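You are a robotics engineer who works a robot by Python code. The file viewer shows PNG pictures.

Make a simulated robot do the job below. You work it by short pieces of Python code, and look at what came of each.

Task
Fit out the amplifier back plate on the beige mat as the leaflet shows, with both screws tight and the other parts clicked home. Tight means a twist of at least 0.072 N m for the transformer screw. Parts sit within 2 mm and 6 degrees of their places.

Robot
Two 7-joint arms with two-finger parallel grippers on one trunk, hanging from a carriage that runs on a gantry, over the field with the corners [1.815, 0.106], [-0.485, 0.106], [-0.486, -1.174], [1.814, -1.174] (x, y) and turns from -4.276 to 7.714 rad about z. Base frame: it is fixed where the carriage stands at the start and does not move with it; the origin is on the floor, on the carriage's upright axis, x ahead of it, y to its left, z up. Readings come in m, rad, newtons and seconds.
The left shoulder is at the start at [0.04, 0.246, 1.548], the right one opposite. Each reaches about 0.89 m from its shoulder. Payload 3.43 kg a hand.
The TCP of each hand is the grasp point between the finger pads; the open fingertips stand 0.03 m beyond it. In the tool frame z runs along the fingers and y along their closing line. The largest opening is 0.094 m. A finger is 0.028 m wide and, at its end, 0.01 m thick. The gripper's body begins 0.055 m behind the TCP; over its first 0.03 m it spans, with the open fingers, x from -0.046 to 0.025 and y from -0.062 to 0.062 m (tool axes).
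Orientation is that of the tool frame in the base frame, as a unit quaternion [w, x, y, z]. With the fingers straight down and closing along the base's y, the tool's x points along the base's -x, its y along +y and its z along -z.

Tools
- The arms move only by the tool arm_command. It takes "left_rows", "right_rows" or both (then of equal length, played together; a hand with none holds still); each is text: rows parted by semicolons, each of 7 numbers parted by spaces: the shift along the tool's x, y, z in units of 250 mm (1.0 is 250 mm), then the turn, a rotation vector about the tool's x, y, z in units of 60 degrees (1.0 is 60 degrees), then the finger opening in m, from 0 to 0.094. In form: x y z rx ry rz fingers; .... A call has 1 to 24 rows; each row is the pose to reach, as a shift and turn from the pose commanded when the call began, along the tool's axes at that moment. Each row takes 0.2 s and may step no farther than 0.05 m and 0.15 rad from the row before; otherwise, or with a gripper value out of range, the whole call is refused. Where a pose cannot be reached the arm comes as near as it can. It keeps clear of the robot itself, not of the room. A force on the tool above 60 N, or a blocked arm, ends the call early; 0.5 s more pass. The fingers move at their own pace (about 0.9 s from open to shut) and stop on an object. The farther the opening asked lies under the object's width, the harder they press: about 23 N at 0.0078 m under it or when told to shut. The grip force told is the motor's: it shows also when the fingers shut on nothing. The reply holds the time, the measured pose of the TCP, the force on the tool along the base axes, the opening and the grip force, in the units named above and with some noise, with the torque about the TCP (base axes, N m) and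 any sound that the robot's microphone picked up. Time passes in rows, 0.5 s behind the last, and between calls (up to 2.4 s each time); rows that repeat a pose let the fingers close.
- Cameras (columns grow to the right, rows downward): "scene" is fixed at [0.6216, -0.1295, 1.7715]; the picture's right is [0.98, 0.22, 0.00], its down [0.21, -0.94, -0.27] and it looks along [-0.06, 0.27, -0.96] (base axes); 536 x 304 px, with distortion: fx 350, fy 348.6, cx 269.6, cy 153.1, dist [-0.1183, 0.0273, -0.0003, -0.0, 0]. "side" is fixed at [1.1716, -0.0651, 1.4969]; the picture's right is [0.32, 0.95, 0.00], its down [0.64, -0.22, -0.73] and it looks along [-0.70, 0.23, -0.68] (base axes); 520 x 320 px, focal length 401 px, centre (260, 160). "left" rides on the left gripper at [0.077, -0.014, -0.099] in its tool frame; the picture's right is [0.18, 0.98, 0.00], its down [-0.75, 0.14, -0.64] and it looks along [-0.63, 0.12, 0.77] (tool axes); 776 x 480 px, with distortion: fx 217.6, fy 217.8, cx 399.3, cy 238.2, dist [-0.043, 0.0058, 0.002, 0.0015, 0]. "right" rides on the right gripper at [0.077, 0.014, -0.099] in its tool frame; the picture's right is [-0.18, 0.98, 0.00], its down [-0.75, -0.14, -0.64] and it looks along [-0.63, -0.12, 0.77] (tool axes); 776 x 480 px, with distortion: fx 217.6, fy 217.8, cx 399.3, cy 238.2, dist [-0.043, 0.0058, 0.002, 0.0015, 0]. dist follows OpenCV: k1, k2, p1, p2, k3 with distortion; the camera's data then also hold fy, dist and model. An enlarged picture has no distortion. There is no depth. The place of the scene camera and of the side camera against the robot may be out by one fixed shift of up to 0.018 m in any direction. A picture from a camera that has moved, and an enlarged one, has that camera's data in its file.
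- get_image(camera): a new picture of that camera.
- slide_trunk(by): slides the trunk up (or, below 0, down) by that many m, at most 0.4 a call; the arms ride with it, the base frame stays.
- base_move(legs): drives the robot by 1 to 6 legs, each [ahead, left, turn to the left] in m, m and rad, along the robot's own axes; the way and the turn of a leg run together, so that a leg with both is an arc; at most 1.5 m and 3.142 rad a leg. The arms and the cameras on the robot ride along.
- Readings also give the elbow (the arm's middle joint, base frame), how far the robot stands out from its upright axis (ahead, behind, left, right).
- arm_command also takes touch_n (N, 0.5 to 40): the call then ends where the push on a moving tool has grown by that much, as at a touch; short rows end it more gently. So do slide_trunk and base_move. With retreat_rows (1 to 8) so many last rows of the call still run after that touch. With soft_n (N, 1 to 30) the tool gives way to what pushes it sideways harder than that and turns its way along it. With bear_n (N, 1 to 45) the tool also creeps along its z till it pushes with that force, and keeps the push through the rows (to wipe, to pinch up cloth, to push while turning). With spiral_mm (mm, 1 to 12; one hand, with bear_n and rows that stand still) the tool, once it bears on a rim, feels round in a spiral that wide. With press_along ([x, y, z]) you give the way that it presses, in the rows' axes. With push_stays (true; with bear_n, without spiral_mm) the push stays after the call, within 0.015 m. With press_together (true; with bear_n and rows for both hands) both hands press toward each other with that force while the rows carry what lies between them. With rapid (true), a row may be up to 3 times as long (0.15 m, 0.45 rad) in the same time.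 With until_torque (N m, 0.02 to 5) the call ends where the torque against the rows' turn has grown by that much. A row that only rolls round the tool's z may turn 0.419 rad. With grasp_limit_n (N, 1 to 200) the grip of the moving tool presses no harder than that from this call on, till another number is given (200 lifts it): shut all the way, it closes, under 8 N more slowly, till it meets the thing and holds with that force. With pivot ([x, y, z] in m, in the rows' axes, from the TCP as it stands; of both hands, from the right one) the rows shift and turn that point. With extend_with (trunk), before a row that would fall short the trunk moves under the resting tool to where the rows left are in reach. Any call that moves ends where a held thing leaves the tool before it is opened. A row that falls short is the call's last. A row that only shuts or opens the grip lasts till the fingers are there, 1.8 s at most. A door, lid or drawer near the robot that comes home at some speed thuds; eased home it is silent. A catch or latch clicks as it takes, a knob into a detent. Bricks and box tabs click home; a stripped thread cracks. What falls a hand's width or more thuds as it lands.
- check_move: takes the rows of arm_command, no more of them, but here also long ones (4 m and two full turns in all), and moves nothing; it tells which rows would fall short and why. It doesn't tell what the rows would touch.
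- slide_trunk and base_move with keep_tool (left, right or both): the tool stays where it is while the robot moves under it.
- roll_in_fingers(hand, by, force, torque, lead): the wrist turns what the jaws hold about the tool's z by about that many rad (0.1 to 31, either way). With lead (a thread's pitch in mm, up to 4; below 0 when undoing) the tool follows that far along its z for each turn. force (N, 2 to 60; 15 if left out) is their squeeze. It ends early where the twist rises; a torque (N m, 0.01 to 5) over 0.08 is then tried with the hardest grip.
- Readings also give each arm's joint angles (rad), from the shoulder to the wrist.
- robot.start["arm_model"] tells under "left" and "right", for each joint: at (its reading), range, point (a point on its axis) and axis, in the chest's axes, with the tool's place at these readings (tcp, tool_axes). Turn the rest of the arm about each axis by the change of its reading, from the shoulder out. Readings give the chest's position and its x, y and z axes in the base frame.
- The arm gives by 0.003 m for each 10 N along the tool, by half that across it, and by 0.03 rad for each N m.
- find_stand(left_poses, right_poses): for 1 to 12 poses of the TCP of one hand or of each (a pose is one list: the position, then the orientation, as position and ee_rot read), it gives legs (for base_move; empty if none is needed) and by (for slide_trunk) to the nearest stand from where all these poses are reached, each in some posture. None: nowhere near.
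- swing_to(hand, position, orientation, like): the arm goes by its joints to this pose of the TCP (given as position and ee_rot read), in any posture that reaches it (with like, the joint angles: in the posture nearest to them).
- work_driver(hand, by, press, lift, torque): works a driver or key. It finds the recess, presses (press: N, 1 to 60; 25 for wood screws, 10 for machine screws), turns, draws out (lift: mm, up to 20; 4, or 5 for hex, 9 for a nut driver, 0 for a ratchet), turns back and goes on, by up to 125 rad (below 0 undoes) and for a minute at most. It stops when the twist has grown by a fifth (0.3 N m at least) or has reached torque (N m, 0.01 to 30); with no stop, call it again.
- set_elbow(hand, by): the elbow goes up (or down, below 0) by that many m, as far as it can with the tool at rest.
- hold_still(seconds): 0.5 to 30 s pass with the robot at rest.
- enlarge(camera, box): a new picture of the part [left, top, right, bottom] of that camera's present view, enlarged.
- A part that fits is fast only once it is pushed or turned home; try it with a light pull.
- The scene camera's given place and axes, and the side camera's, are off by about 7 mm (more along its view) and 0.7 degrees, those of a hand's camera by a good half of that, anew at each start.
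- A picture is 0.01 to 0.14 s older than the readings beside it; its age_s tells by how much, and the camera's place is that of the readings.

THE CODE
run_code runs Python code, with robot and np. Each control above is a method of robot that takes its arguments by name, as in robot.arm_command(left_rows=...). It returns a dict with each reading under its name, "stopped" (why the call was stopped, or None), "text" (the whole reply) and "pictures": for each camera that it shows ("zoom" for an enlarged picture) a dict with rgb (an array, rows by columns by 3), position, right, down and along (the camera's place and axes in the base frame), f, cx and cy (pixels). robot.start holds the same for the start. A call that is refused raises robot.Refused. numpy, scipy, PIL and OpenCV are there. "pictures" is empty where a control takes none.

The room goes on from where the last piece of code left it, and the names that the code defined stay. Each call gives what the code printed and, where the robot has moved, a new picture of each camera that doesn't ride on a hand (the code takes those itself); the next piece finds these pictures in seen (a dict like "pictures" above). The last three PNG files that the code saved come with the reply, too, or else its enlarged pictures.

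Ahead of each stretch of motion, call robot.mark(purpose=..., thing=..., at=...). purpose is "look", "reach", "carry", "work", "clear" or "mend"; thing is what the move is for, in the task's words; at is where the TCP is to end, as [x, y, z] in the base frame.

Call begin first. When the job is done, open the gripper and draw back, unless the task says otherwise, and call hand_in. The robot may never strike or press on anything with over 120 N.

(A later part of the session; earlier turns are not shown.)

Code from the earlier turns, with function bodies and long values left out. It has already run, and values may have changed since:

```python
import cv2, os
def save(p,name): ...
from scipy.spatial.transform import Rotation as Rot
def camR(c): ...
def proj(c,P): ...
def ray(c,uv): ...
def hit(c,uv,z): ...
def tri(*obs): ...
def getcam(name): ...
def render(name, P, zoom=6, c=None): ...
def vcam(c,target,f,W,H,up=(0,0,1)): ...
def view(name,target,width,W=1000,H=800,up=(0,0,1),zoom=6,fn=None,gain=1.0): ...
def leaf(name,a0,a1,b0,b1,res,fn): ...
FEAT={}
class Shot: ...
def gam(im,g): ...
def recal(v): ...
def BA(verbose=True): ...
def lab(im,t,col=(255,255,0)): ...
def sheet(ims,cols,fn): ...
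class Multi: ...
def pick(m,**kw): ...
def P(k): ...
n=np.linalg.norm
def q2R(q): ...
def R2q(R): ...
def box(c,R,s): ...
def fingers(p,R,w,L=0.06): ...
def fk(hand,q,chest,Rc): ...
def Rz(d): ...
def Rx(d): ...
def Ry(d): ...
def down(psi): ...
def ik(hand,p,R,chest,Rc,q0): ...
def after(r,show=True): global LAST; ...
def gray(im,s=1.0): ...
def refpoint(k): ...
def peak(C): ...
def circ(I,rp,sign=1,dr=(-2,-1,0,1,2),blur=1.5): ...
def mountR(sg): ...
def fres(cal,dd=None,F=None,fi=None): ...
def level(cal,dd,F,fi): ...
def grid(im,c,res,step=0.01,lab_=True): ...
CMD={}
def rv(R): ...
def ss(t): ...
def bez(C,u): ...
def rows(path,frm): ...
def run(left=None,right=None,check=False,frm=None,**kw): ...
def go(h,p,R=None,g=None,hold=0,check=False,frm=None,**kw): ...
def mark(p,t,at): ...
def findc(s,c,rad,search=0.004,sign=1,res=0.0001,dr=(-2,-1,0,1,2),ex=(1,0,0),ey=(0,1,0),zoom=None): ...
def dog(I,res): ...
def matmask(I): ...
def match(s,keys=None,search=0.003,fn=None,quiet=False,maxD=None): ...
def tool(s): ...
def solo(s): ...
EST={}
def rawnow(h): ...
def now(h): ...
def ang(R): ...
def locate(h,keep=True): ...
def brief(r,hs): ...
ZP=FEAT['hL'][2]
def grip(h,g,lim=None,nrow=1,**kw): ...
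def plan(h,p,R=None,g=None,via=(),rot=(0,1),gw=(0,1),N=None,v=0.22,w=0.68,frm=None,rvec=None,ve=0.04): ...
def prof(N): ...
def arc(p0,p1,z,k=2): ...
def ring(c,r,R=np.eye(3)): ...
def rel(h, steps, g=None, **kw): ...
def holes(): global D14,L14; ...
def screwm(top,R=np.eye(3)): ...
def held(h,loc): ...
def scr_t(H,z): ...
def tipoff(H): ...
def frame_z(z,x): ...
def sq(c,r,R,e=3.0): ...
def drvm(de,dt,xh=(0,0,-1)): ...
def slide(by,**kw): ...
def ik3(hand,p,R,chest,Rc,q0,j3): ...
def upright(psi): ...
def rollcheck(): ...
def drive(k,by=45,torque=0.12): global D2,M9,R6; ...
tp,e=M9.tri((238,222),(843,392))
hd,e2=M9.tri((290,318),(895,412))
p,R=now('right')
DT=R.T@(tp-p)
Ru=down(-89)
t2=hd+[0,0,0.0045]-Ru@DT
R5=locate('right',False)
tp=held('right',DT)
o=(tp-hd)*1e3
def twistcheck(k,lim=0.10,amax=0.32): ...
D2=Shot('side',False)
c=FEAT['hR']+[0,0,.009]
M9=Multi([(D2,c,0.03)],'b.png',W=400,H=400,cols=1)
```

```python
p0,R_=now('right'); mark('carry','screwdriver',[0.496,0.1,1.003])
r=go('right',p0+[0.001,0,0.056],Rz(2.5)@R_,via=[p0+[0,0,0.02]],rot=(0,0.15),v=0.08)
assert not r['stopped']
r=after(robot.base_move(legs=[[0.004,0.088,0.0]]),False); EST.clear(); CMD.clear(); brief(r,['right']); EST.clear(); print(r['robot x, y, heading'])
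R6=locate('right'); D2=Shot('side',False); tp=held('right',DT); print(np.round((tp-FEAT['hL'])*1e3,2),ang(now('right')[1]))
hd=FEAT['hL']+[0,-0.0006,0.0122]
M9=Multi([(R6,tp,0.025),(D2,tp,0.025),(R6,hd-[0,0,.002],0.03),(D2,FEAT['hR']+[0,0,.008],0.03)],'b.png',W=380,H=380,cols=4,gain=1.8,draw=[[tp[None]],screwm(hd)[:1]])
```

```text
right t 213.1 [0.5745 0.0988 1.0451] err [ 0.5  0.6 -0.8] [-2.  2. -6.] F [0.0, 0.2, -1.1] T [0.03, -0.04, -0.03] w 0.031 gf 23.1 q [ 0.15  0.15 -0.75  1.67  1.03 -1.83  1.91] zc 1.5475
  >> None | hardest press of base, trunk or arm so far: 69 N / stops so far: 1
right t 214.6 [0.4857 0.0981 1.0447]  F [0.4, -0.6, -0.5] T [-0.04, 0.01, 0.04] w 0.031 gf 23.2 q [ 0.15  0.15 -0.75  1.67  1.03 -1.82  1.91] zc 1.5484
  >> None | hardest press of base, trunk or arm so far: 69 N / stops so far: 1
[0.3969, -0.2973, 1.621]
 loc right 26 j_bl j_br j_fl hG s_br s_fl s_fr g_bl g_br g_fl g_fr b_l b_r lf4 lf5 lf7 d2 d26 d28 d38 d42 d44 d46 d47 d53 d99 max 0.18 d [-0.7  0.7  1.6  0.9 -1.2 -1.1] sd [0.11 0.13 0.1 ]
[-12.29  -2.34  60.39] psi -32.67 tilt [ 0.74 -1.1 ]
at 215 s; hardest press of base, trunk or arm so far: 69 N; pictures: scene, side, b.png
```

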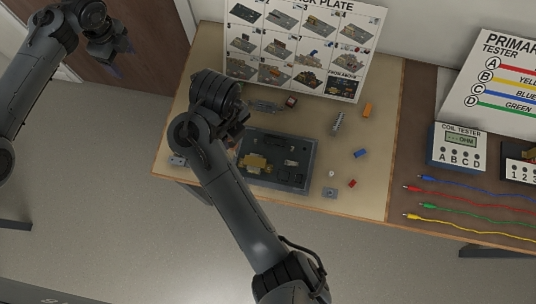

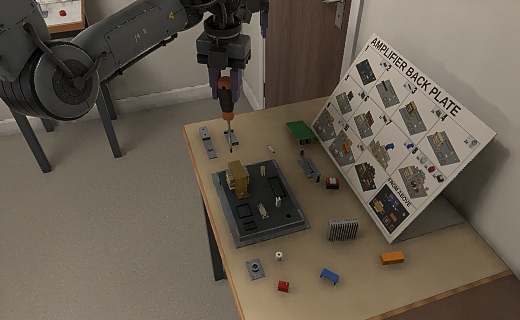

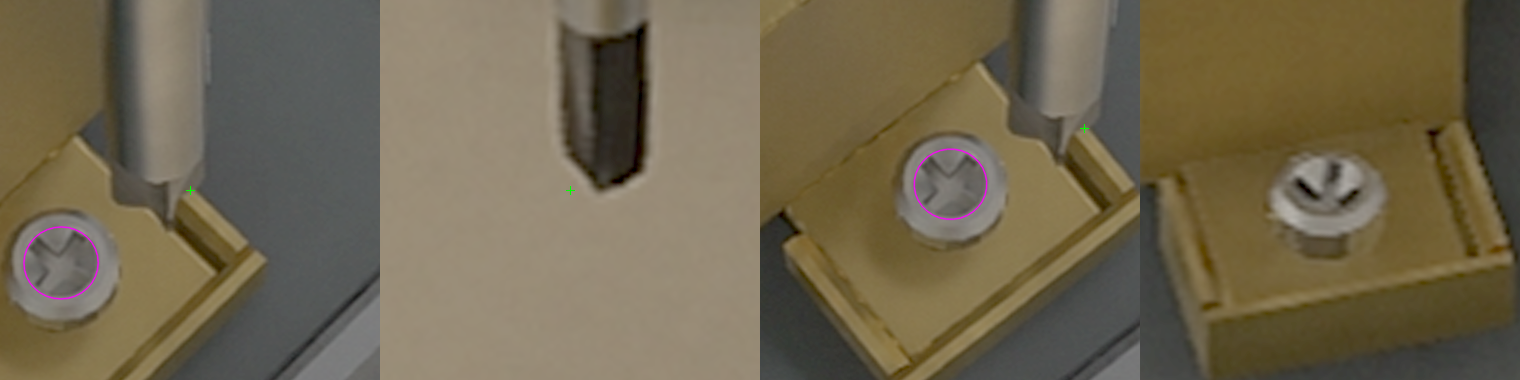

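```python
tp,e=M9.tri((157,208),(604,191)); p,R=now('right'); DT=R.T@(tp-p); print('DT',DT,e)
Ru=down(-33); Ru=Rot.from_rotvec(0.3*rv(R@Ru.T)).as_matrix()@Ru; t2=hd+[-0.001,0,0.008]-Ru@DT
mark('carry','screwdriver',t2)
r=go('right',t2,Ru,via=[t2+[-0.004,0,0.015]],v=0.06,ve=0.015,hold=1)
R5=locate('right',False); tp=held('right',DT); o=(tp-hd)*1e3; print(np.round(o,2))
if n(o[:2])>0.9:
    d=np.r_[-0.6*o[:2],-(o[2]-5.5)]; r=rel('right',[0.55*d,d])
    R5=locate('right',False); tp=held('right',DT); o=(tp-hd)*1e3; print(np.round(o,2))
M9=Multi([(R5,tp,0.03)],'a.png',W=350,H=350,cols=1,draw=[[tp[None]],screwm(hd)[:1]])
if n(o[:2])<1.2 and LAST['right_joint angles'][1]>-0.03: r=drive('hL')
```

```text
DT [0.0055 0.002  0.1898] [0.1, 0.1]
right t 215.9 [0.4972 0.0946 1.0044] err [-0.9 -1.5 -0.3] [ 2. -4.  3.] F [-0.5, -0.4, -1.1] T [0.01, -0.01, -0.02] w 0.031 gf 23.1 q [ 0.05  0.05 -0.6   1.59  1.02 -1.65  1.78] zc 1.5484
  >> None | hardest press of base, trunk or arm so far: 69 N / stops so far: 1
 loc right 24 j_bl j_br j_fl hG s_br s_fr g_bl g_br g_fl g_fr b_r lf4 lf5 lf6 d2 d26 d28 d38 d42 d44 d46 d47 d53 d99 max 0.10 d [-0.6  0.6 -1.6 -0.2 -0.7  0.1] sd [0.1  0.11 0.1 ]
 true [0.497  0.0949 1.0041] psi -32.77 tilt [ 0.38 -0.19] vs est [-1.1 -1.3 -0.6] [ 2.4 -2.8  2.3]
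[-1.58 -0.82  7.45]
right t 216.7 [0.4987 0.0946 1.0023] err [ 0.7 -0.7  0.1] [-1. -2. -0.] F [0.2, -0.5, -0.5] T [-0.01, -0.02, -0.01] w 0.031 gf 23.1 q [ 0.05  0.04 -0.59  1.58  1.01 -1.64  1.77] zc 1.5484
  >> None | hardest press of base, trunk or arm so far: 69 N / stops so far: 1
 loc right 23 j_bl j_br j_fl hG s_br s_fr g_bl g_br g_fl g_fr b_r lf4 lf5 lf6 d2 d26 d28 d38 d42 d44 d46 d47 d53 max 0.12 d [-1.3  0.9  0.5  0.3 -1.2 -0.7] sd [0.1  0.11 0.1 ]
 true [0.4982 0.0959 1.0025] psi -32.75 tilt [ 0.39 -0.23] vs est [0.3 0.6 0.4] [-0.6 -0.   0.3]
[-0.37  0.11  5.87]
right t 262.9 [0.4976 0.0894 0.9895]  F [0.1, -0.2, 1.0] T [-0.08, 0.04, 0.0] w 0.0312 gf 22.9 q [ 0.05  0.02 -0.59  1.52  1.07 -1.62  1.9 ] zc 1.5484
  >> the bit has left its recess | hardest press of base, trunk or arm so far: 69 N / stops so far: 1 / turned: 9.355 / stopped: the bit has left its recess
 loc right 20 j_br j_fl j_fr hG g_bl g_br g_fl g_fr b_l b_r lf5 d2 d26 d28 d38 d42 d44 d46 d47 d53 max 0.16 d [-0.5  0.6 -0.9 -0.3 -1.5 -0.3] sd [0.11 0.11 0.09]
 true [0.4973 0.0903 0.9887] psi -44.03 tilt [ 1.09 -1.57] vs est [-0.2  0.9 -0.8] [ 1.   0.4 -0.7]
 loc left 4 b_l b_r d53 d99 max 0.13 d [-0.6 -2.  -0.7  0.9 -0.4 -0.8] sd [0.37 0.4  0.45]
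[ 2.07 -9.94  4.24] psi -44.03 tilt [ 1.09 -1.57]
at 263 s; hardest press of base, trunk or arm so far: 69 N; pictures: scene, side, a.png, b.png
```

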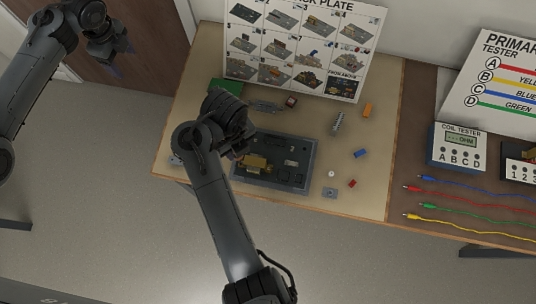

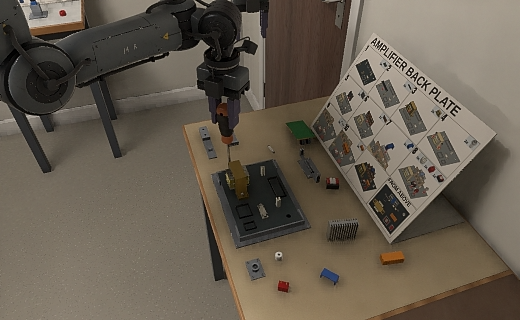

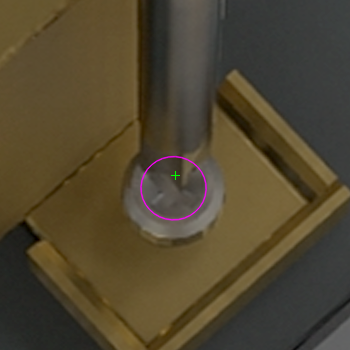

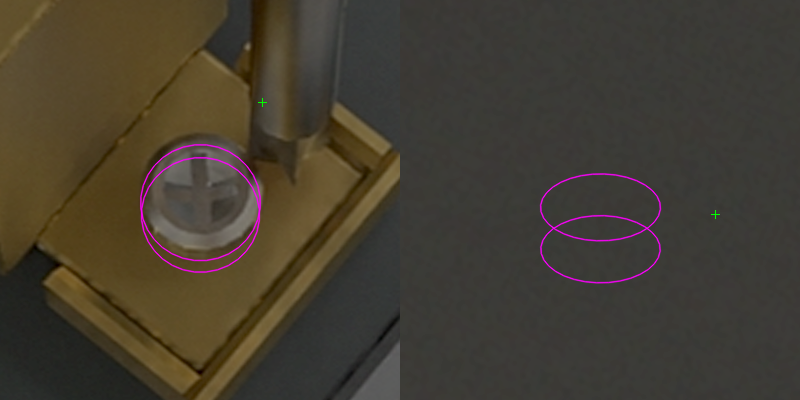

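```python
p,R=now('right'); D2=Shot('side',False)
tp=M9.hitp((288,160),p+R@[0,0,0.1898],R[:,2]); DT=R.T@(tp-p); print('DT',DT,(tp-FEAT['hL'])*1e3)
print('head',[(M9.hit((200,188),ZP+z)-FEAT['hL'])*1e3 for z in(0.0122,0.011)])
e0=p+R@[0.001,0,-0.0165]
MA=Multi([(R6,p+R@[0,0,0.03],0.08),(D2,p+R@[0,0,0.08],0.12)],'b.png',W=600,H=800,cols=2,draw=[drvm(e0,tp,R[:,0]),[np.array([p-0.02*R[:,2],p+0.19*R[:,2]])]])
```

```text
DT [0.0103 0.0006 0.1898] [-2.3953 -7.6731  4.1393]
head [array([ 0.0687, -0.0831, 12.2   ]), array([ 0.2649, -0.3205, 11.    ])]
at 263 s; hardest press of base, trunk or arm so far: 69 N; pictures: b.png
```

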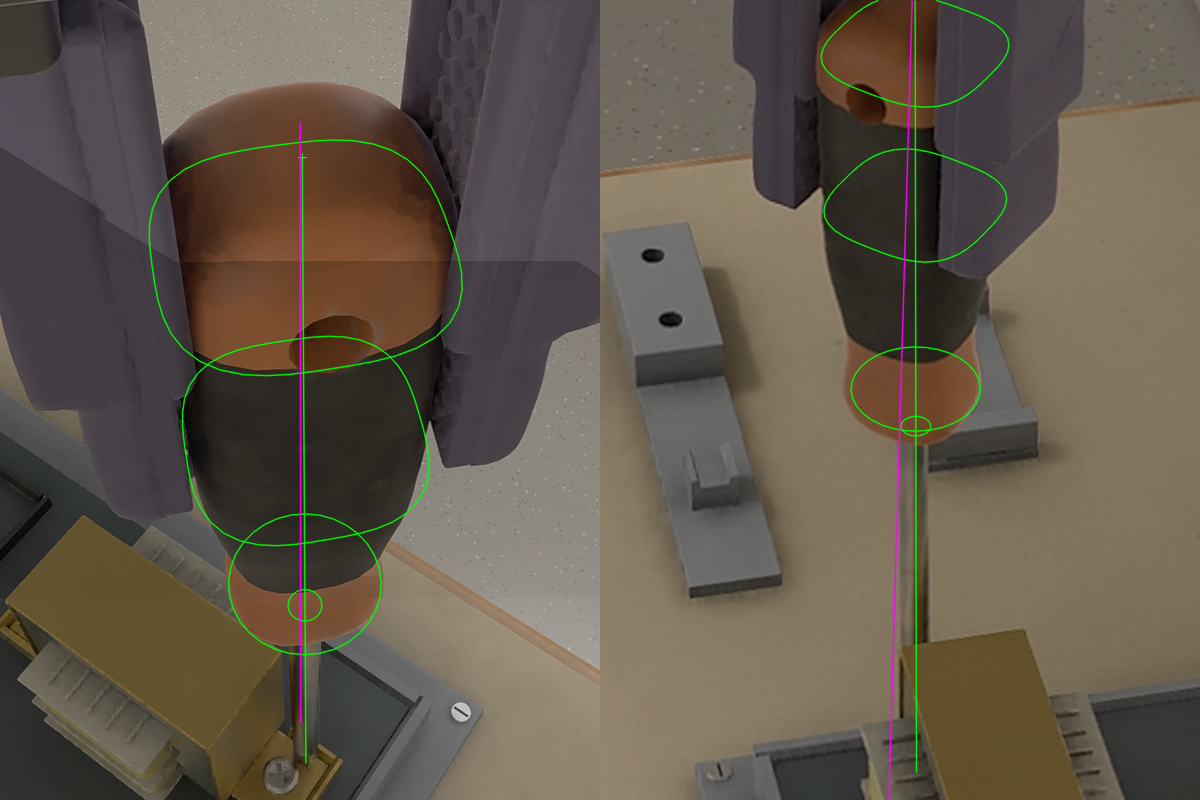

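```python
hd=FEAT['hL']+[0.0002,-0.0003,0.0111]; Ru=down(-44); t2=hd+[0,0,0.003]-Ru@DT; p0=now('right')[0]
mark('mend','screwdriver',t2)
r=go('right',t2,Ru,via=[p0+[0,0,0.011],p0+[0,0,0.012]],rot=(0.4,1),v=0.025,ve=0.012,hold=1)
R5=locate('right',False); tp=held('right',DT); o=(tp-hd)*1e3; print(np.round(o,2))
M9=Multi([(R5,tp,0.025)],'a.png',W=450,H=450,cols=1,gain=1.8,draw=[[tp[None]],screwm(hd)[:1]])
```

```text
right t 264.3 [0.5057 0.093  0.9983] err [ 2.2  0.6 -0.2] [-1.  1. -2.] F [0.0, -0.2, -0.3] T [-0.02, 0.01, -0.03] w 0.0312 gf 22.6 q [ 0.03  0.03 -0.56  1.58  1.08 -1.62  1.87] zc 1.5485
  >> None | hardest press of base, trunk or arm so far: 69 N / stops so far: 1
 loc right 23 j_bl j_br j_fl j_fr hG g_bl g_br g_fl g_fr b_l b_r lf5 lf6 d2 d26 d28 d38 d42 d44 d46 d47 d51 d53 max 0.11 d [-1.9 -0.1 -0.2 -1.1 -0.4 -1. ] sd [0.11 0.1  0.08]
 true [0.5055 0.0933 0.9984] psi -44.11 tilt [-0.13  0.03] vs est [ 1.9  0.8 -0. ] [ 0.6  2.2 -2. ]
[1.53 0.91 2.97]
at 264 s; hardest press of base, trunk or arm so far: 69 N; pictures: scene, side, a.png
```

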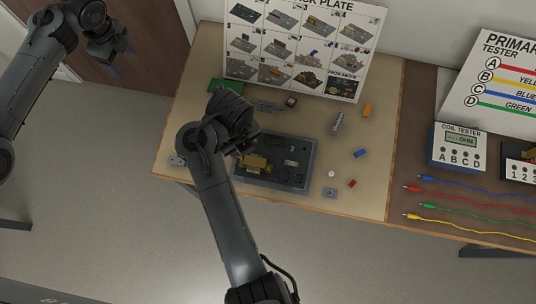

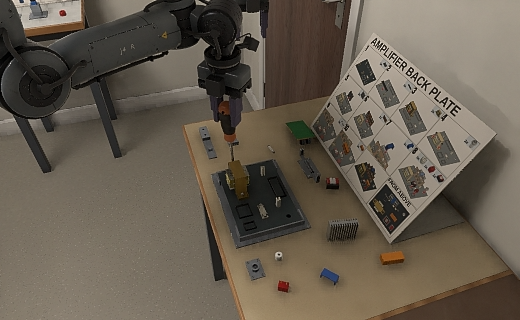

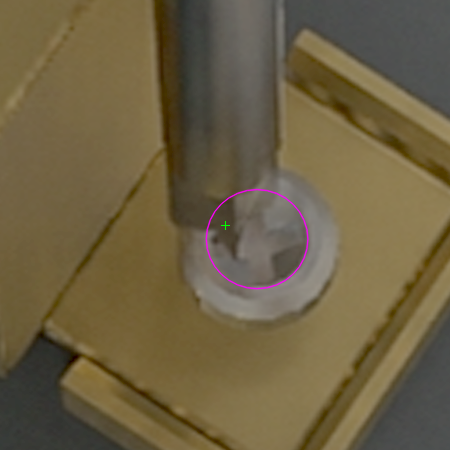

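```python
r=rel('right',[(-0.8,-0.45,-0.8),(-1.2,-0.7,-2.8),(-1.2,-0.7,-5.2),(-1.2,-0.7,-7.2),(-1.2,-0.7,-8.2)])
R5=locate('right',False); tp=held('right',DT); o=(tp-hd)*1e3; print(np.round(o,2))
if o[2]<-1.5 and n(o[:2])<2:
    xa=down(-44)[:,0]
    r=rel('right',[xa*s for s in(0,1.5,3.5,5.5,7.5,9.3,10.8,11.6,11.6,10.4,9.6)],bear_n=10); EST.pop('right')
    R5=locate('right',False); p,R=now('right'); print('tip in tool if in recess',R.T@(hd-[0,0,.0035]-p),ang(R))
M9=Multi([(R5,hd,0.025)],'a.png',W=450,H=450,cols=1,gain=1.8,draw=[screwm(hd)[:1]])
```

```text
right t 265.6 [0.5032 0.0916 0.9919] err [-1.1 -1.   1.7] [-3. -4. -0.] F [1.2, -1.1, 4.6] T [-0.19, -0.04, 0.0] w 0.0312 gf 22.8 q [ 0.03  0.   -0.54  1.56  1.07 -1.59  1.86] zc 1.5487
  >> None | hardest press of base, trunk or arm so far: 69 N / stops so far: 1
 loc right 23 j_bl j_br j_fl j_fr hG g_bl g_br g_fl g_fr b_l b_r lf5 lf6 d2 d26 d28 d38 d42 d44 d46 d47 d51 d53 max 0.12 d [-0.7 -0.  -1.3 -0.2 -0.8 -0.1] sd [0.11 0.1  0.08]
 true [0.5032 0.0923 0.9919] psi -44.19 tilt [ 0.07 -0.04] vs est [-1.1 -0.3  1.7] [-1.3 -3.5 -1.3]
[-0.15 -0.3  -3.51]
right t 268.2 [0.4963 0.0983 0.9918] err [-0.  -0.6 -0.2] [-3.  3.  1.] F [1.1, -0.4, 8.4] T [-0.15, -0.01, -0.01] w 0.0312 gf 22.9 q [ 0.05 -0.02 -0.54  1.52  1.06 -1.59  1.87] zc 1.5486
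  >> None | hardest press of base, trunk or arm so far: 69 N / stops so far: 1
 loc right 25 j_bl j_br j_fl j_fr hG s_fr g_bl g_br g_fl g_fr b_l b_r lf5 lf6 d2 d26 d28 d38 d42 d44 d46 d47 d51 d53 d99 max 0.14 d [ 0.1  0.8 -0.6 -0.8 -0.8 -0.9] sd [0.1  0.1  0.08]
tip in tool if in recess [-0.      0.0017  0.1898] psi -44.16 tilt [-0.13 -0.19]
at 268 s; hardest press of base, trunk or arm so far: 69 N; pictures: scene, side, a.png
```

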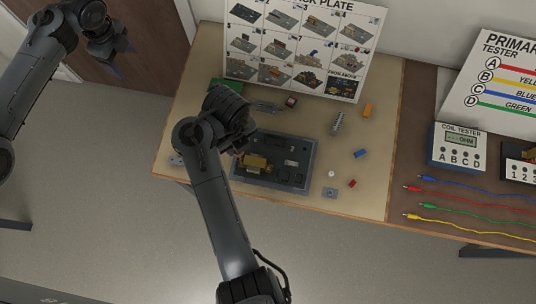

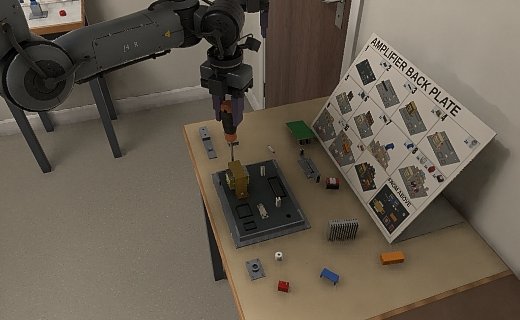

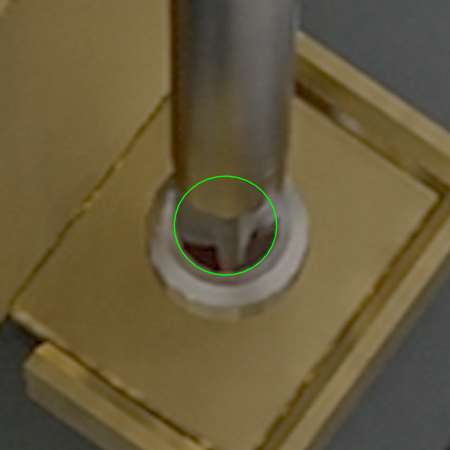

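```python
DT=np.array([0.0003,0.001,0.1898])
r=rel('right',[(0,0,2.5),(0.2,0.2,6),(0.3,0.3,9),(0.3,0.3,10)]); EST.pop('right')
R5=locate('right',False); tp=held('right',DT); o=(tp-hd)*1e3; print(np.round(o,2))
M9=Multi([(R5,tp,0.025)],'a.png',W=450,H=450,cols=1,gain=1.8,draw=[[tp[None]],screwm(hd)[:1]])
```

```text
right t 269.2 [0.4969 0.0975 0.9992] err [ 0.8 -2.4 -2.8] [ 4.  0. -0.] F [-0.1, 0.4, -0.8] T [0.0, 0.04, -0.02] w 0.0308 gf 22.6 q [ 0.05  0.01 -0.57  1.55  1.08 -1.62  1.88] zc 1.5485
  >> None | hardest press of base, trunk or arm so far: 69 N / stops so far: 1
 loc right 25 j_bl j_br j_fl j_fr hG s_fr g_bl g_br g_fl g_fr b_l b_r lf5 lf6 d2 d26 d28 d38 d42 d44 d46 d47 d51 d53 d99 max 0.13 d [-0.7  0.6 -0.3  0.9 -0.8 -0.9] sd [0.1  0.1  0.08]
[ 0.38 -0.4   3.67]
at 269 s; hardest press of base, trunk or arm so far: 69 N; pictures: scene, side, a.png
```

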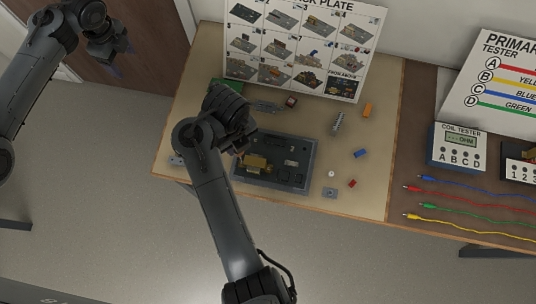

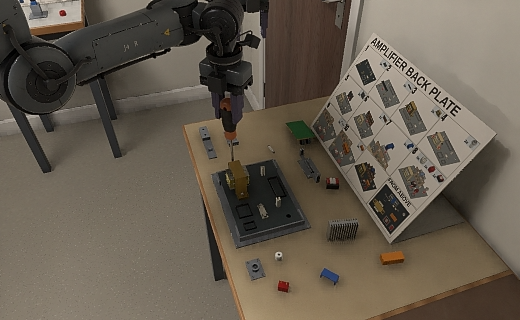

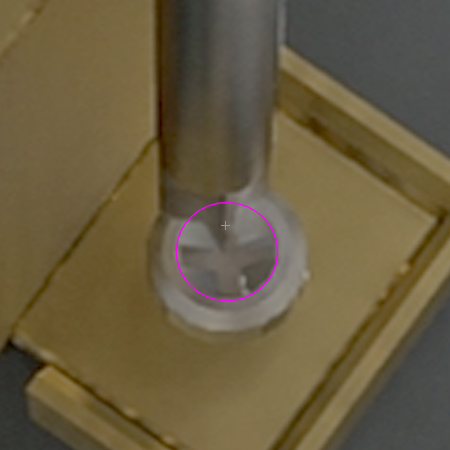

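```python
def drive(k,by=45,torque=0.12):
    global M9,R6,D2
    mark('work','transformer screw',now('right')[0]-[0,0,0.009])
    r=after(robot.work_driver(hand='right',by=by,press=10,lift=4,torque=torque),False); EST.pop('right',0); CMD.pop('right',0); brief(r,['right'])
    R6=locate('right',False); tp=held('right',DT); print(np.round((tp-FEAT[k])*1e3,2),ang(now('right')[1]))
    c=FEAT[k]+[0,0,.009]; M9=Multi([(R6,c,0.03),(Shot('scene',False),c,0.03)],'b.png',W=450,H=450,cols=2,gain=1.7,draw=[[tp[None]],screwm(FEAT[k]+[0,0,.0094])[:1]]); return r
r=drive('hL',by=30)
```

```text
right t 290.0 [0.5001 0.1039 0.9885]  F [0.0, 0.2, -0.1] T [0.03, -0.04, -0.01] w 0.0308 gf 22.6 q [-0.02  0.04 -0.44  1.61  0.3  -1.57  0.59] zc 1.5474
  >> the twist has grown | hardest press of base, trunk or arm so far: 69 N / stops so far: 1 / turned: 2.566 / stopped: the twist has grown
 loc right 17 j_bl j_fl j_fr s_bl s_fl g_bl g_br g_fl g_fr d38 d46 d47 d51 d52 d54 d55 d99 max 0.11 d [ 0.6  0.7  0.5  0.3 -0.2 -0.7] sd [0.11 0.13 0.1 ]
 true [0.4993 0.1027 0.9887] psi 66.74 tilt [1.47 0.98] vs est [-0.8 -1.1  0.2] [ 0.1 -1.  -0.1]
[6.84 5.72 4.38] psi 66.74 tilt [1.47 0.98]
at 290 s; hardest press of base, trunk or arm so far: 69 N; pictures: scene, side, b.png
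```

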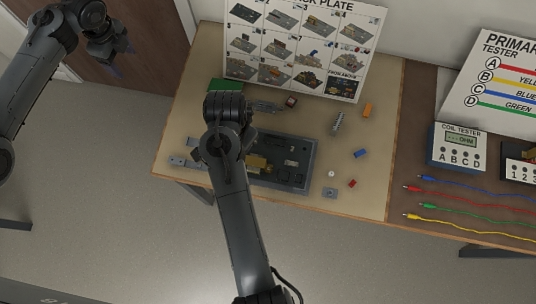

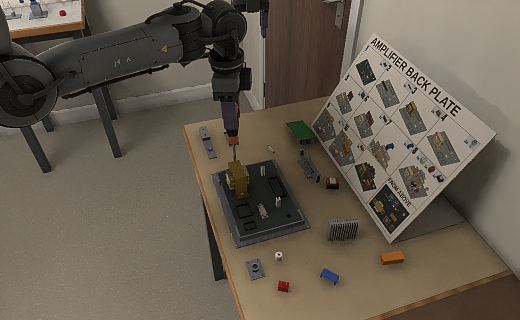

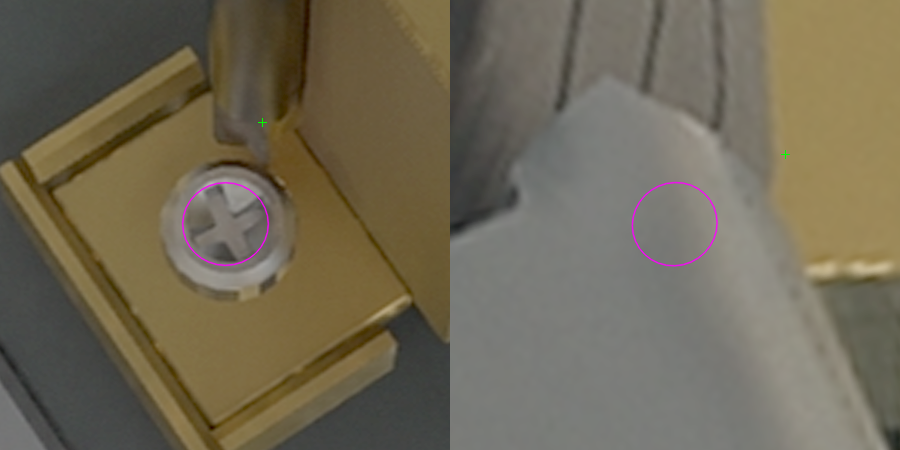

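```python
p,R=now('right'); tp=M9.hitp((251,137),p+R@[0,0,0.1897],R[:,2]); DT=R.T@(tp-p); print('DT',DT,(tp-FEAT['hL'])*1e3)
print('head',[np.round((M9.hit((226,222),ZP+z)-FEAT['hL'])*1e3,2) for z in(0.0111,0.0095)])
hd=M9.hit((226,222),ZP+0.011)
def rollrows(p,R,a,N,g=0.0,c=None):
    c=p if c is None else c
    return [(c+Rz(a*f)@(p-c),Rz(a*f)@R,g) for f in prof(N)]
Re=down(246.7); t2=hd+[0,0,0.004]-Re@DT
pa=plan('right',t2,down(66.7),via=[p+[0,0,0.011],p+[0,0,0.012]],rot=(0.4,1),v=0.03,ve=0.015)+rollrows(t2,down(66.7),180,10)
print(np.round(np.array([(p_+R_@DT-hd)*1e3 for p_,R_,_ in pa]),1)); run(right=pa,check=True)
```

```text
DT [0.0013 0.0019 0.1897] [5.6014 5.2057 4.4408]
head [array([-0.14, -0.34, 11.1 ]), array([0.1 , 0.02, 9.5 ])]
[[ 5.7  5.5 -4.1]
 [ 5.1  5.1  0.8]
 [ 1.4  2.8  4.4]
 [-3.   0.1  4.2]
 [-4.5 -0.8  4. ]
 [-4.5 -1.1  4. ]
 [-4.2 -1.7  4. ]
 [-3.5 -2.3  4. ]
 [-2.7 -2.7  4. ]
 [-1.8 -2.7  4. ]
 [-1.  -2.3  4. ]
 [-0.4 -1.7  4. ]
 [-0.  -0.9  4. ]
 [ 0.  -0.3  4. ]
 [ 0.   0.   4. ]]
15 rows: every row is in reach
at 290 s; hardest press of base, trunk or arm so far: 69 N; pictures: scene, side
```

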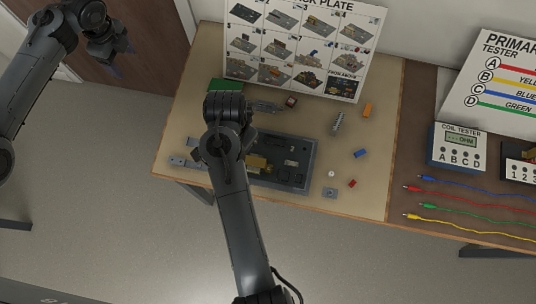

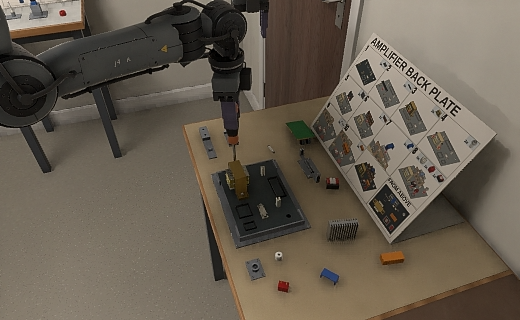

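```python
mark('mend','transformer screw',t2)
r=run(right=pa+[pa[-1]])
def crossang(s,c):
    I=gray(s.ortho(c,0.007,0.007,0.00005,zoom=6),2); gx=cv2.Sobel(I,cv2.CV_32F,1,0); gy=-cv2.Sobel(I,cv2.CV_32F,0,1)
    N=I.shape[0]//2; xx,yy=np.meshgrid(np.arange(-N,N+1),np.arange(-N,N+1)); m=np.hypot(xx,yy)<45; z=(gx+1j*gy)[m]
    return np.degrees(np.angle((z**4/(abs(z)**2+1e-6)).sum()))/4%90
print('cross',crossang(R6,hd))
def looktip(fn='a.png'):
    global R5,M9,o
    R5=locate('right',False); tp=held('right',DT); o=(tp-hd)*1e3; print('tip',np.round(o,2),'tcp',np.round((now('right')[0]-hd)*1e3,1)[:2])
    M9=Multi([(R5,tp,0.022)],fn,W=420,H=420,cols=1,gain=1.8,draw=[[tp[None]],screwm(hd)[:1]])
looktip()
```

```text
right t 293.6 [0.4948 0.0995 0.9999] err [ 0.9 -0.1  0.7] [-1.  5.  1.] F [-0.5, 0.5, -0.8] T [0.02, -0.04, 0.01] w 0.0308 gf 23.2 q [ 0.05 -0.06 -0.1   1.53 -1.16 -1.62 -1.42] zc 1.5476
  >> None | hardest press of base, trunk or arm so far: 69 N / stops so far: 1
cross 83.21319
 loc right 13 j_bl j_fr g_bl g_fl g_fr b_l b_r d47 d51 d53 d54 d55 d99 max 0.10 d [-1.3  1.9 -0.5 -0.6 -0.3 -0.3] sd [0.16 0.24 0.09]
 true [0.495  0.1001 0.9997] psi -113.31 tilt [-0.25  0.03] vs est [1.1 0.4 0.5] [ 0.4  4.4 -0.2]
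tip [0.24 0.48 4.45] tcp [-1.2  0. ]
at 294 s; hardest press of base, trunk or arm so far: 69 N; pictures: scene, side, a.png
```

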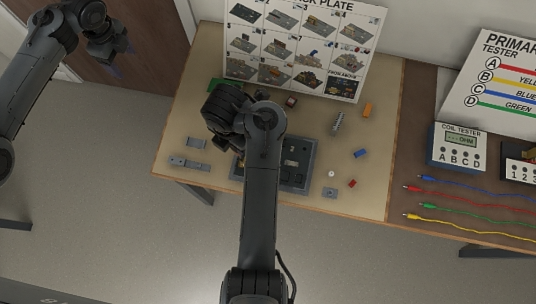

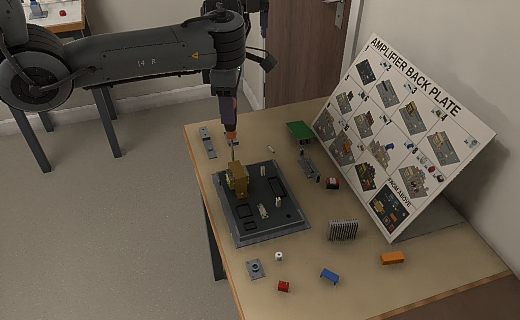

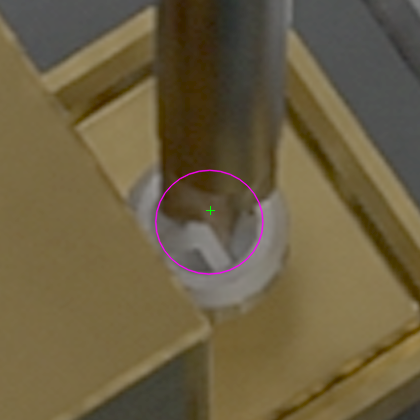

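```python
def seat():
    global R5,tz
    d=np.r_[-0.6*o[:2],-(o[2]+3.5+1.8)]
    r=rel('right',[np.r_[d[:2]*min(1,2.5*f),d[2]*f] for f in(0.2,0.5,0.78,0.95,1)])
    R5=locate('right',False); tz=(held('right',DT)-FEAT['hL'])*1e3; print('seated tip',np.round(tz,2),'to go (rad)',round((tz[2]-5.55)/0.8*6.283,1))
def stroke(a,step=0.26,lim=0.11):
    global R5,tz
    p,R=now('right'); N=min(23,int(np.ceil(np.radians(a)/step))+1); c=np.r_[FEAT['hL'][:2]+[0.0001,-0.0002],p[2]]; p1=p+0.7*(c-p)
    pa=[(p1,R,0.0)]+rollrows(p1,R,-a,N)
    r=run(right=pa,bear_n=10,until_torque=lim); EST.pop('right')
    R5=locate('right',False); p,R=now('right'); tz=(held('right',DT)-FEAT['hL'])*1e3; print('tip',np.round(tz,2),ang(R),'tcp',np.round((p-hd)*1e3,1)[:2],'to go (rad)',round((tz[2]-5.55)/0.8*6.283,1)); return r
mark('work','transformer screw',now('right')[0]-[0,0,0.009])
seat()
if tz[2]<8.0 and n(tz[:2])<2: r=stroke(360,0.3)
M9=Multi([(R5,hd,0.022)],'a.png',W=420,H=420,cols=1,gain=1.8,draw=[screwm(hd)[:1]])
```

```text
right t 294.8 [0.4938 0.1004 0.9927] err [-1.1  0.6  2.8] [-8. -2. -0.] F [0.3, -1.2, 8.6] T [-0.3, 0.02, 0.02] w 0.0313 gf 22.4 q [ 0.07 -0.03 -0.14  1.5  -1.14 -1.59 -1.4 ] zc 1.5477
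  >> None | hardest press of base, trunk or arm so far: 69 N / stops so far: 1
 loc right 13 j_bl j_fr g_bl g_fl g_fr b_l b_r d47 d51 d53 d54 d55 d99 max 0.09 d [-2.7  0.4 -0.6 -0.6 -0.2 -0.4] sd [0.16 0.24 0.09]
 true [0.4942 0.1012 0.9925] psi -113.40 tilt [-0.06 -0.32] vs est [ 0.4  0.7 -0.2] [ 2.1 -0.9 -1.2]
seated tip [-0.02  0.14  8.26] to go (rad) 21.3
at 295 s; hardest press of base, trunk or arm so far: 69 N; pictures: scene, side, a.png
```

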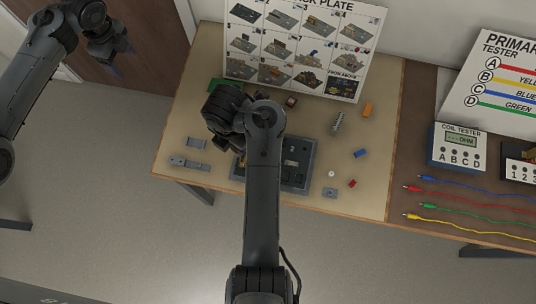

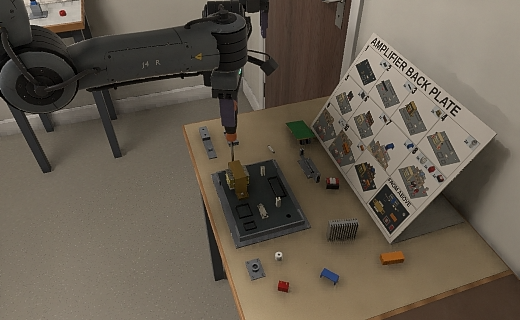

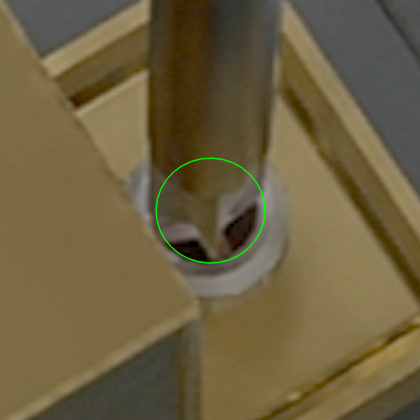

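```python
r=stroke(360,0.3)
M9=Multi([(R5,hd,0.022)],'a.png',W=420,H=420,cols=1,gain=1.8,draw=[screwm(hd)[:1]])
```

```text
right t 299.9 [0.4955 0.1004 0.9907] err [-0.3 -0.  -1.8] [14. -3.  3.] F [0.7, 1.0, 8.0] T [0.2, -0.14, 0.03] w 0.0314 gf 22.6 q [ 0.1  -0.15 -0.45  1.41  1.49 -1.47  2.57] zc 1.5475
  >> None | hardest press of base, trunk or arm so far: 69 N / stops so far: 1
 loc right 13 j_bl j_fr g_bl g_fl g_fr b_l b_r d47 d51 d53 d54 d55 d99 max 0.08 d [-2.2  0.5  0.  -0.9 -0.7  0.3] sd [0.16 0.23 0.09]
tip [1.9  3.03 6.3 ] psi -113.26 tilt [0.14 0.63] tcp [-0.7  0.9] to go (rad) 5.9
at 300 s; hardest press of base, trunk or arm so far: 69 N; pictures: scene, side, a.png
```

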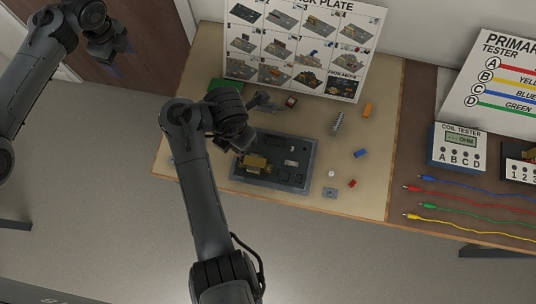

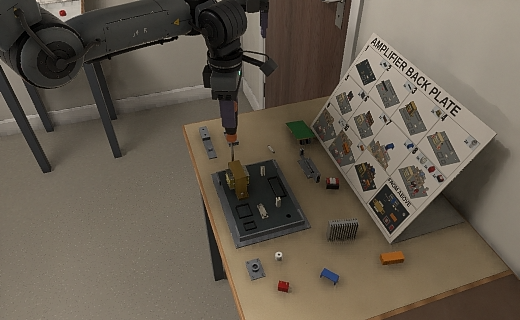

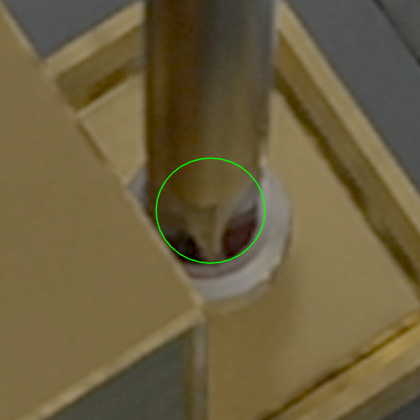

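```python
def back(a):
    global hd
    p,R=now('right'); hd=FEAT['hL']+[0.0001,-0.0002,tz[2]/1000+0.0036]; psi=np.degrees(np.arctan2(-R[1,0],-R[0,0]))
    pc,Rc_=CMD['right'][0].copy(),CMD['right'][1]; pc[2]=p[2]-0.0025
    if LAST['stopped']: pc,Rc_=p,R
    t2=np.r_[pc[:2],p[2]+0.0072]
    pa=[(pc+(t2-pc)*f,Rc_,0.0) for f in(0.35,0.75,1)]+rollrows(t2,Rc_,a,int(np.ceil(np.radians(a)/0.38))+2)
    r=run(right=pa,frm={'right':(pc,Rc_)}); EST.pop('right')
back(360); looktip()
```

```text
right t 304.7 [0.4961 0.0991 0.9968] err [ 0.3 -1.4 -0.9] [ 4.  2. -0.] F [0.7, -0.7, 0.1] T [0.01, 0.02, 0.01] w 0.0314 gf 23.2 q [ 0.06 -0.04 -0.11  1.52 -1.19 -1.61 -1.38] zc 1.5477
  >> None | hardest press of base, trunk or arm so far: 69 N / stops so far: 1
 loc right 13 j_bl j_fr g_bl g_fl g_fr b_l b_r d47 d51 d53 d54 d55 d99 max 0.10 d [-0.9  0.2  0.7 -0.5  0.4  0.3] sd [0.16 0.24 0.09]
tip [ 0.97 -0.5   2.75] tcp [-0.8 -0.7]
at 305 s; hardest press of base, trunk or arm so far: 69 N; pictures: scene, side, a.png
```

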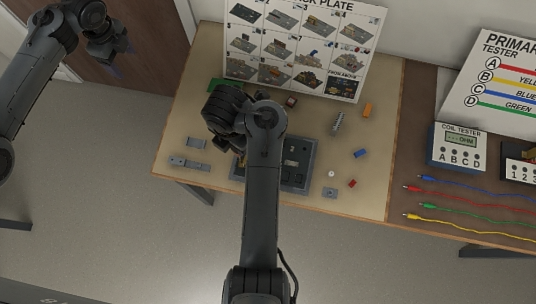

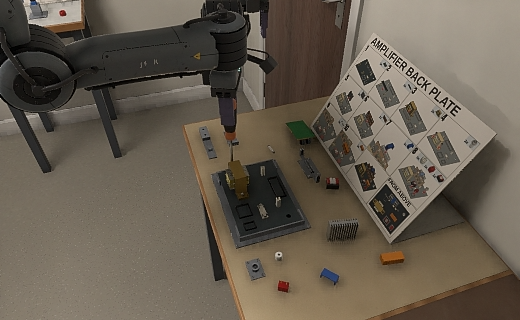

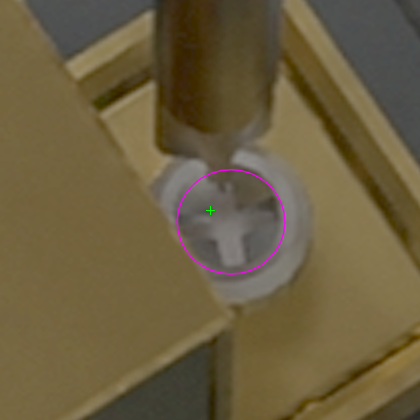

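```python
def retip(uv):
    global DT,o
    p,R=now('right'); tp=M9.hitp(uv,p+R@[0,0,0.1897],R[:,2]); DT=R.T@(tp-p); o=(tp-hd)*1e3; print('DT',DT,'tip',np.round(o,2))
retip((215,153))
def seat():
    global R5,tz
    d=np.r_[-0.9*o[:2],-(o[2]+3.5+1.8)]
    st_=[np.r_[d[:2]*a,d[2]*f] for a,f in((0.6,0.02),(1,0.15),(1,0.45),(1,0.75),(1,0.95),(1,1))]
    r=rel('right',st_)
    R5=locate('right',False); tz=(held('right',DT)-FEAT['hL'])*1e3; print('seated tip',np.round(tz,2),'to go (rad)',round((tz[2]-5.55)/0.8*6.283,1))
seat()
if tz[2]<8.0 and n(tz[:2])<2: r=stroke(265,0.2)
M9=Multi([(R5,hd,0.022)],'a.png',W=420,H=420,cols=1,gain=1.8,draw=[screwm(hd)[:1]])
```

```text
DT [-0.0017  0.0012  0.1897] tip [-0.93 -2.95  2.76]
right t 306.0 [0.4967 0.1013 0.9906] err [ 0.2 -0.8  1.8] [-5.  2. -3.] F [1.1, -0.4, 3.1] T [-0.09, -0.12, 0.02] w 0.0314 gf 23.2 q [ 0.08 -0.02 -0.14  1.49 -1.17 -1.57 -1.37] zc 1.5478
  >> None | hardest press of base, trunk or arm so far: 69 N / stops so far: 1
 loc right 13 j_bl j_fr g_bl g_fl g_fr b_l b_r d47 d51 d53 d54 d55 d99 max 0.08 d [-1.3  1.4  0.6 -0.3  0.  -0.9] sd [0.16 0.23 0.09]
 true [0.497  0.1024 0.9904] psi -113.53 tilt [-0.32 -0.2 ] vs est [0.5 0.3 1.6] [-2.8  2.7 -3. ]
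seated tip [ 0.01 -0.7   6.22] to go (rad) 5.3
right t 311.3 [0.4967 0.1001 0.9898] err [ 0.1 -0.7 -0.6] [-2. -3.  6.] F [1.3, -1.3, 9.3] T [-0.22, -0.05, 0.0] w 0.0313 gf 22.9 q [ 0.05 -0.02 -0.54  1.51  1.06 -1.58  1.42] zc 1.5477
  >> None | hardest press of base, trunk or arm so far: 69 N / stops so far: 1
 loc right 23 j_bl j_br j_fl hG s_bl s_br s_fl s_fr lf3 lf4 lf5 lf6 lf7 d2 d26 d28 d42 d44 d46 d47 d52 d54 d99 max 0.15 d [ 0.5  2.2  0.8 -0.7  0.1 -0.9] sd [0.1  0.13 0.13]
tip [ 3.08 -1.25  5.56] psi -18.22 tilt [ 0.35 -0.53] tcp [-0.2  0.2] to go (rad) 0.1
at 311 s; hardest press of base, trunk or arm so far: 69 N; pictures: scene, side, a.png
```

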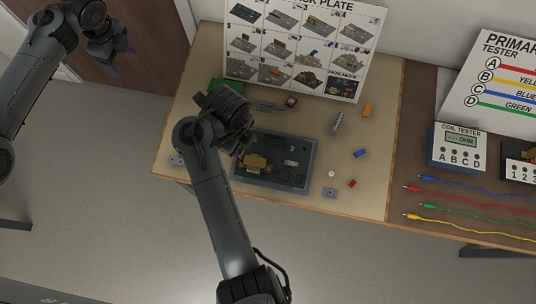

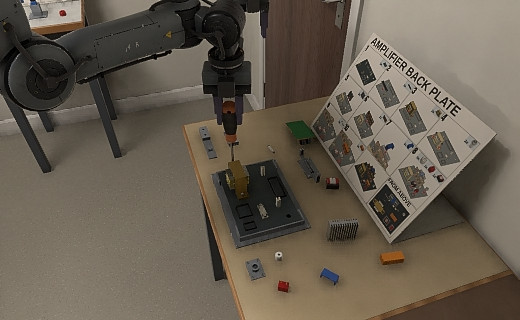

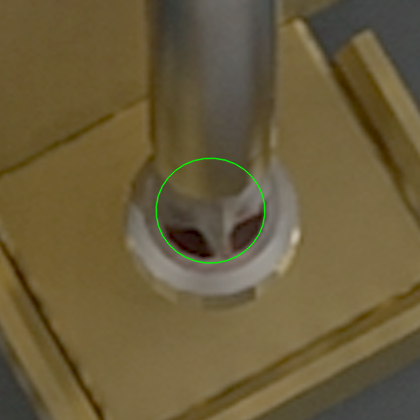

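```python
def finish(a,step=0.05,lim=0.11):
    global R5,tz
    p,R=now('right'); N=min(23,int(np.ceil(np.radians(a)/step))+1)
    r=run(right=rollrows(p,R,-a,N),bear_n=10,until_torque=lim); EST.pop('right')
    R5=locate('right',False); p,R=now('right'); tz=(held('right',DT)-FEAT['hL'])*1e3; print('tip',np.round(tz,2),ang(R),'tcp',np.round((p-hd)*1e3,1)[:2]); return r
r=finish(55)
M9=Multi([(R5,hd,0.022)],'a.png',W=420,H=420,cols=1,gain=1.8,draw=[screwm(hd)[:1]])
```

```text
right t 316.0 [0.4957 0.1    0.9892] err [-0.5 -0.3 -0.6] [15.  1.  1.] F [-0.3, 1.6, 3.8] T [0.24, 0.2, -0.01] w 0.0314 gf 23.0 q [ 0.1  -0.16 -0.44  1.41  1.48 -1.47  1.87] zc 1.5476
  >> None | hardest press of base, trunk or arm so far: 69 N / stops so far: 1
 loc right 18 j_bl j_br j_fl j_fr hG g_bl g_br g_fl g_fr b_l b_r d44 d46 d47 d51 d53 d55 d99 max 0.40 d [-0.1 -3.1 -0.9  0.6 -0.4 -0. ] sd [0.12 0.16 0.08]
tip [0.63 0.36 5.38] psi -73.13 tilt [-0.12  0.25] tcp [-0.7  1.1]
at 316 s; hardest press of base, trunk or arm so far: 69 N; pictures: scene, side, a.png
```

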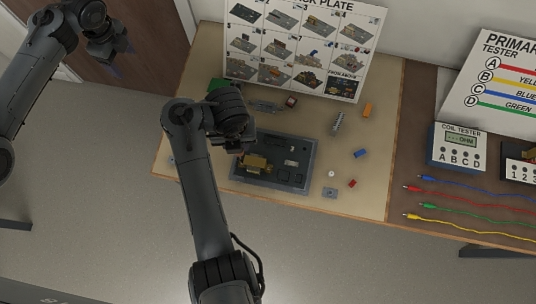

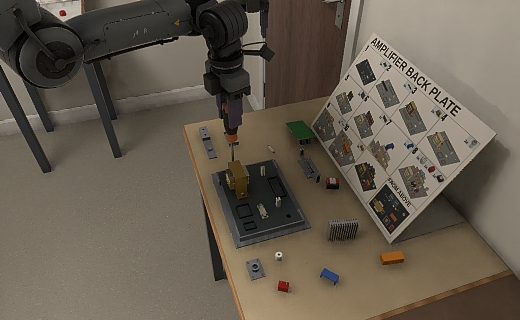

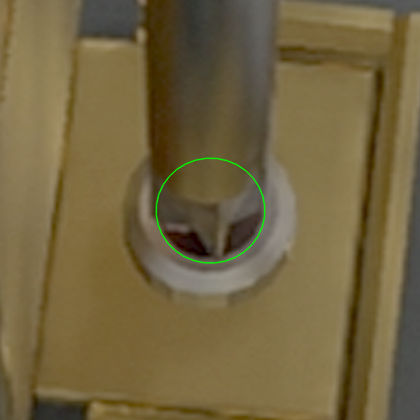

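```python
back(270); looktip()
```

```text
right t 320.0 [0.4972 0.1014 0.9984] err [0.9 1.1 1.6] [ 7.  4. -0.] F [-1.1, 0.2, -0.5] T [-0.02, 0.0, 0.0] w 0.0314 gf 23.3 q [ 0.   -0.02 -0.15  1.58 -0.89 -1.58 -0.77] zc 1.5485
  >> None | hardest press of base, trunk or arm so far: 69 N / stops so far: 1
 loc right 14 j_bl j_fl s_bl s_br s_fl s_fr lf0 lf1 lf2 lf3 d47 d54 d55 d99 max 0.10 d [-0.4  1.8  0.5  1.2  0.5  0.7] sd [0.19 0.17 0.15]
tip [-3.02  1.59  4.73] tcp [0.8 0.7]
at 320 s; hardest press of base, trunk or arm so far: 69 N; pictures: scene, side, a.png
```

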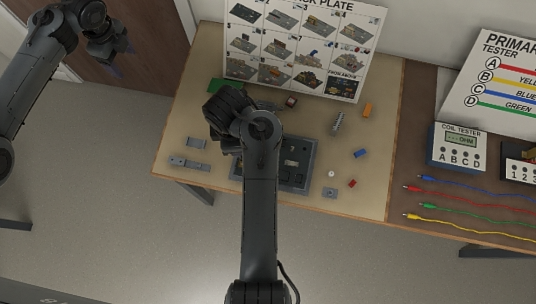

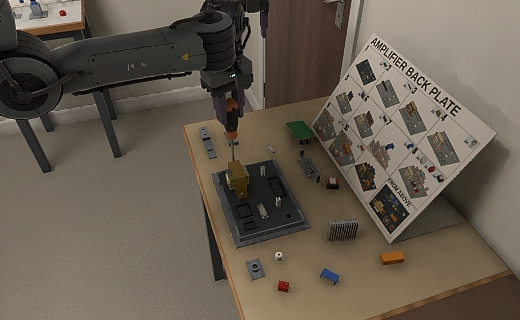

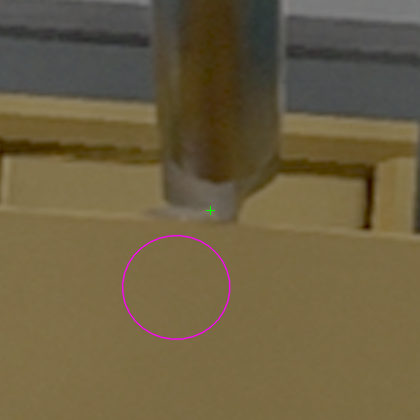

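```python
retip((220,204)); seat()
if tz[2]<7.0 and n(tz[:2])<2: r=stroke(130,0.1)
M9=Multi([(R5,hd,0.022)],'a.png',W=420,H=420,cols=1,gain=1.8,draw=[screwm(hd)[:1]])
```

```text
DT [-0.0019  0.0006  0.1897] tip [-3.38  2.09  4.74]
right t 321.3 [0.5002 0.0976 0.9901] err [-0.1 -1.4  2.2] [ 1.  2. -1.] F [-0.4, -0.4, 5.2] T [-0.05, 0.02, 0.03] w 0.0314 gf 23.0 q [ 0.    0.   -0.17  1.57 -0.88 -1.55 -0.76] zc 1.5486
  >> None | hardest press of base, trunk or arm so far: 69 N / stops so far: 1
 loc right 13 j_bl j_fl s_bl s_br s_fl s_fr lf0 lf1 lf2 lf3 d54 d55 d99 max 0.10 d [-1.6  2.5 -0.2 -0.3 -0.7  0. ] sd [0.19 0.17 0.16]
 true [0.5005 0.0981 0.9896] psi -163.43 tilt [-0.78  0.91] vs est [ 0.2 -0.9  1.7] [ 2.8  0.6 -2.8]
seated tip [-0.11 -0.38  5.39] to go (rad) -1.2
right t 326.6 [0.4954 0.1005 0.9885] err [-2.3  0.9 -1.1] [-5.  5.  4.] F [-0.7, -0.1, 8.5] T [-0.21, 0.3, 0.0] w 0.0314 gf 23.3 q [-0.02  0.03 -0.42  1.61  0.23 -1.59  0.64] zc 1.5485
  >> None | hardest press of base, trunk or arm so far: 69 N / stops so far: 1
 loc right 17 j_bl j_fl j_fr s_bl g_bl g_br g_fl g_fr d28 d38 d46 d47 d51 d52 d54 d55 d99 max 0.11 d [-0.3  0.8  1.3  1.4 -0.6 -1. ] sd [0.11 0.13 0.11]
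tip [1.76 0.55 5.  ] psi 66.81 tilt [ 1.01 -0.36] tcp [-1.9 -0.1] to go (rad) -4.3
at 327 s; hardest press of base, trunk or arm so far: 69 N; pictures: scene, side, a.png
```

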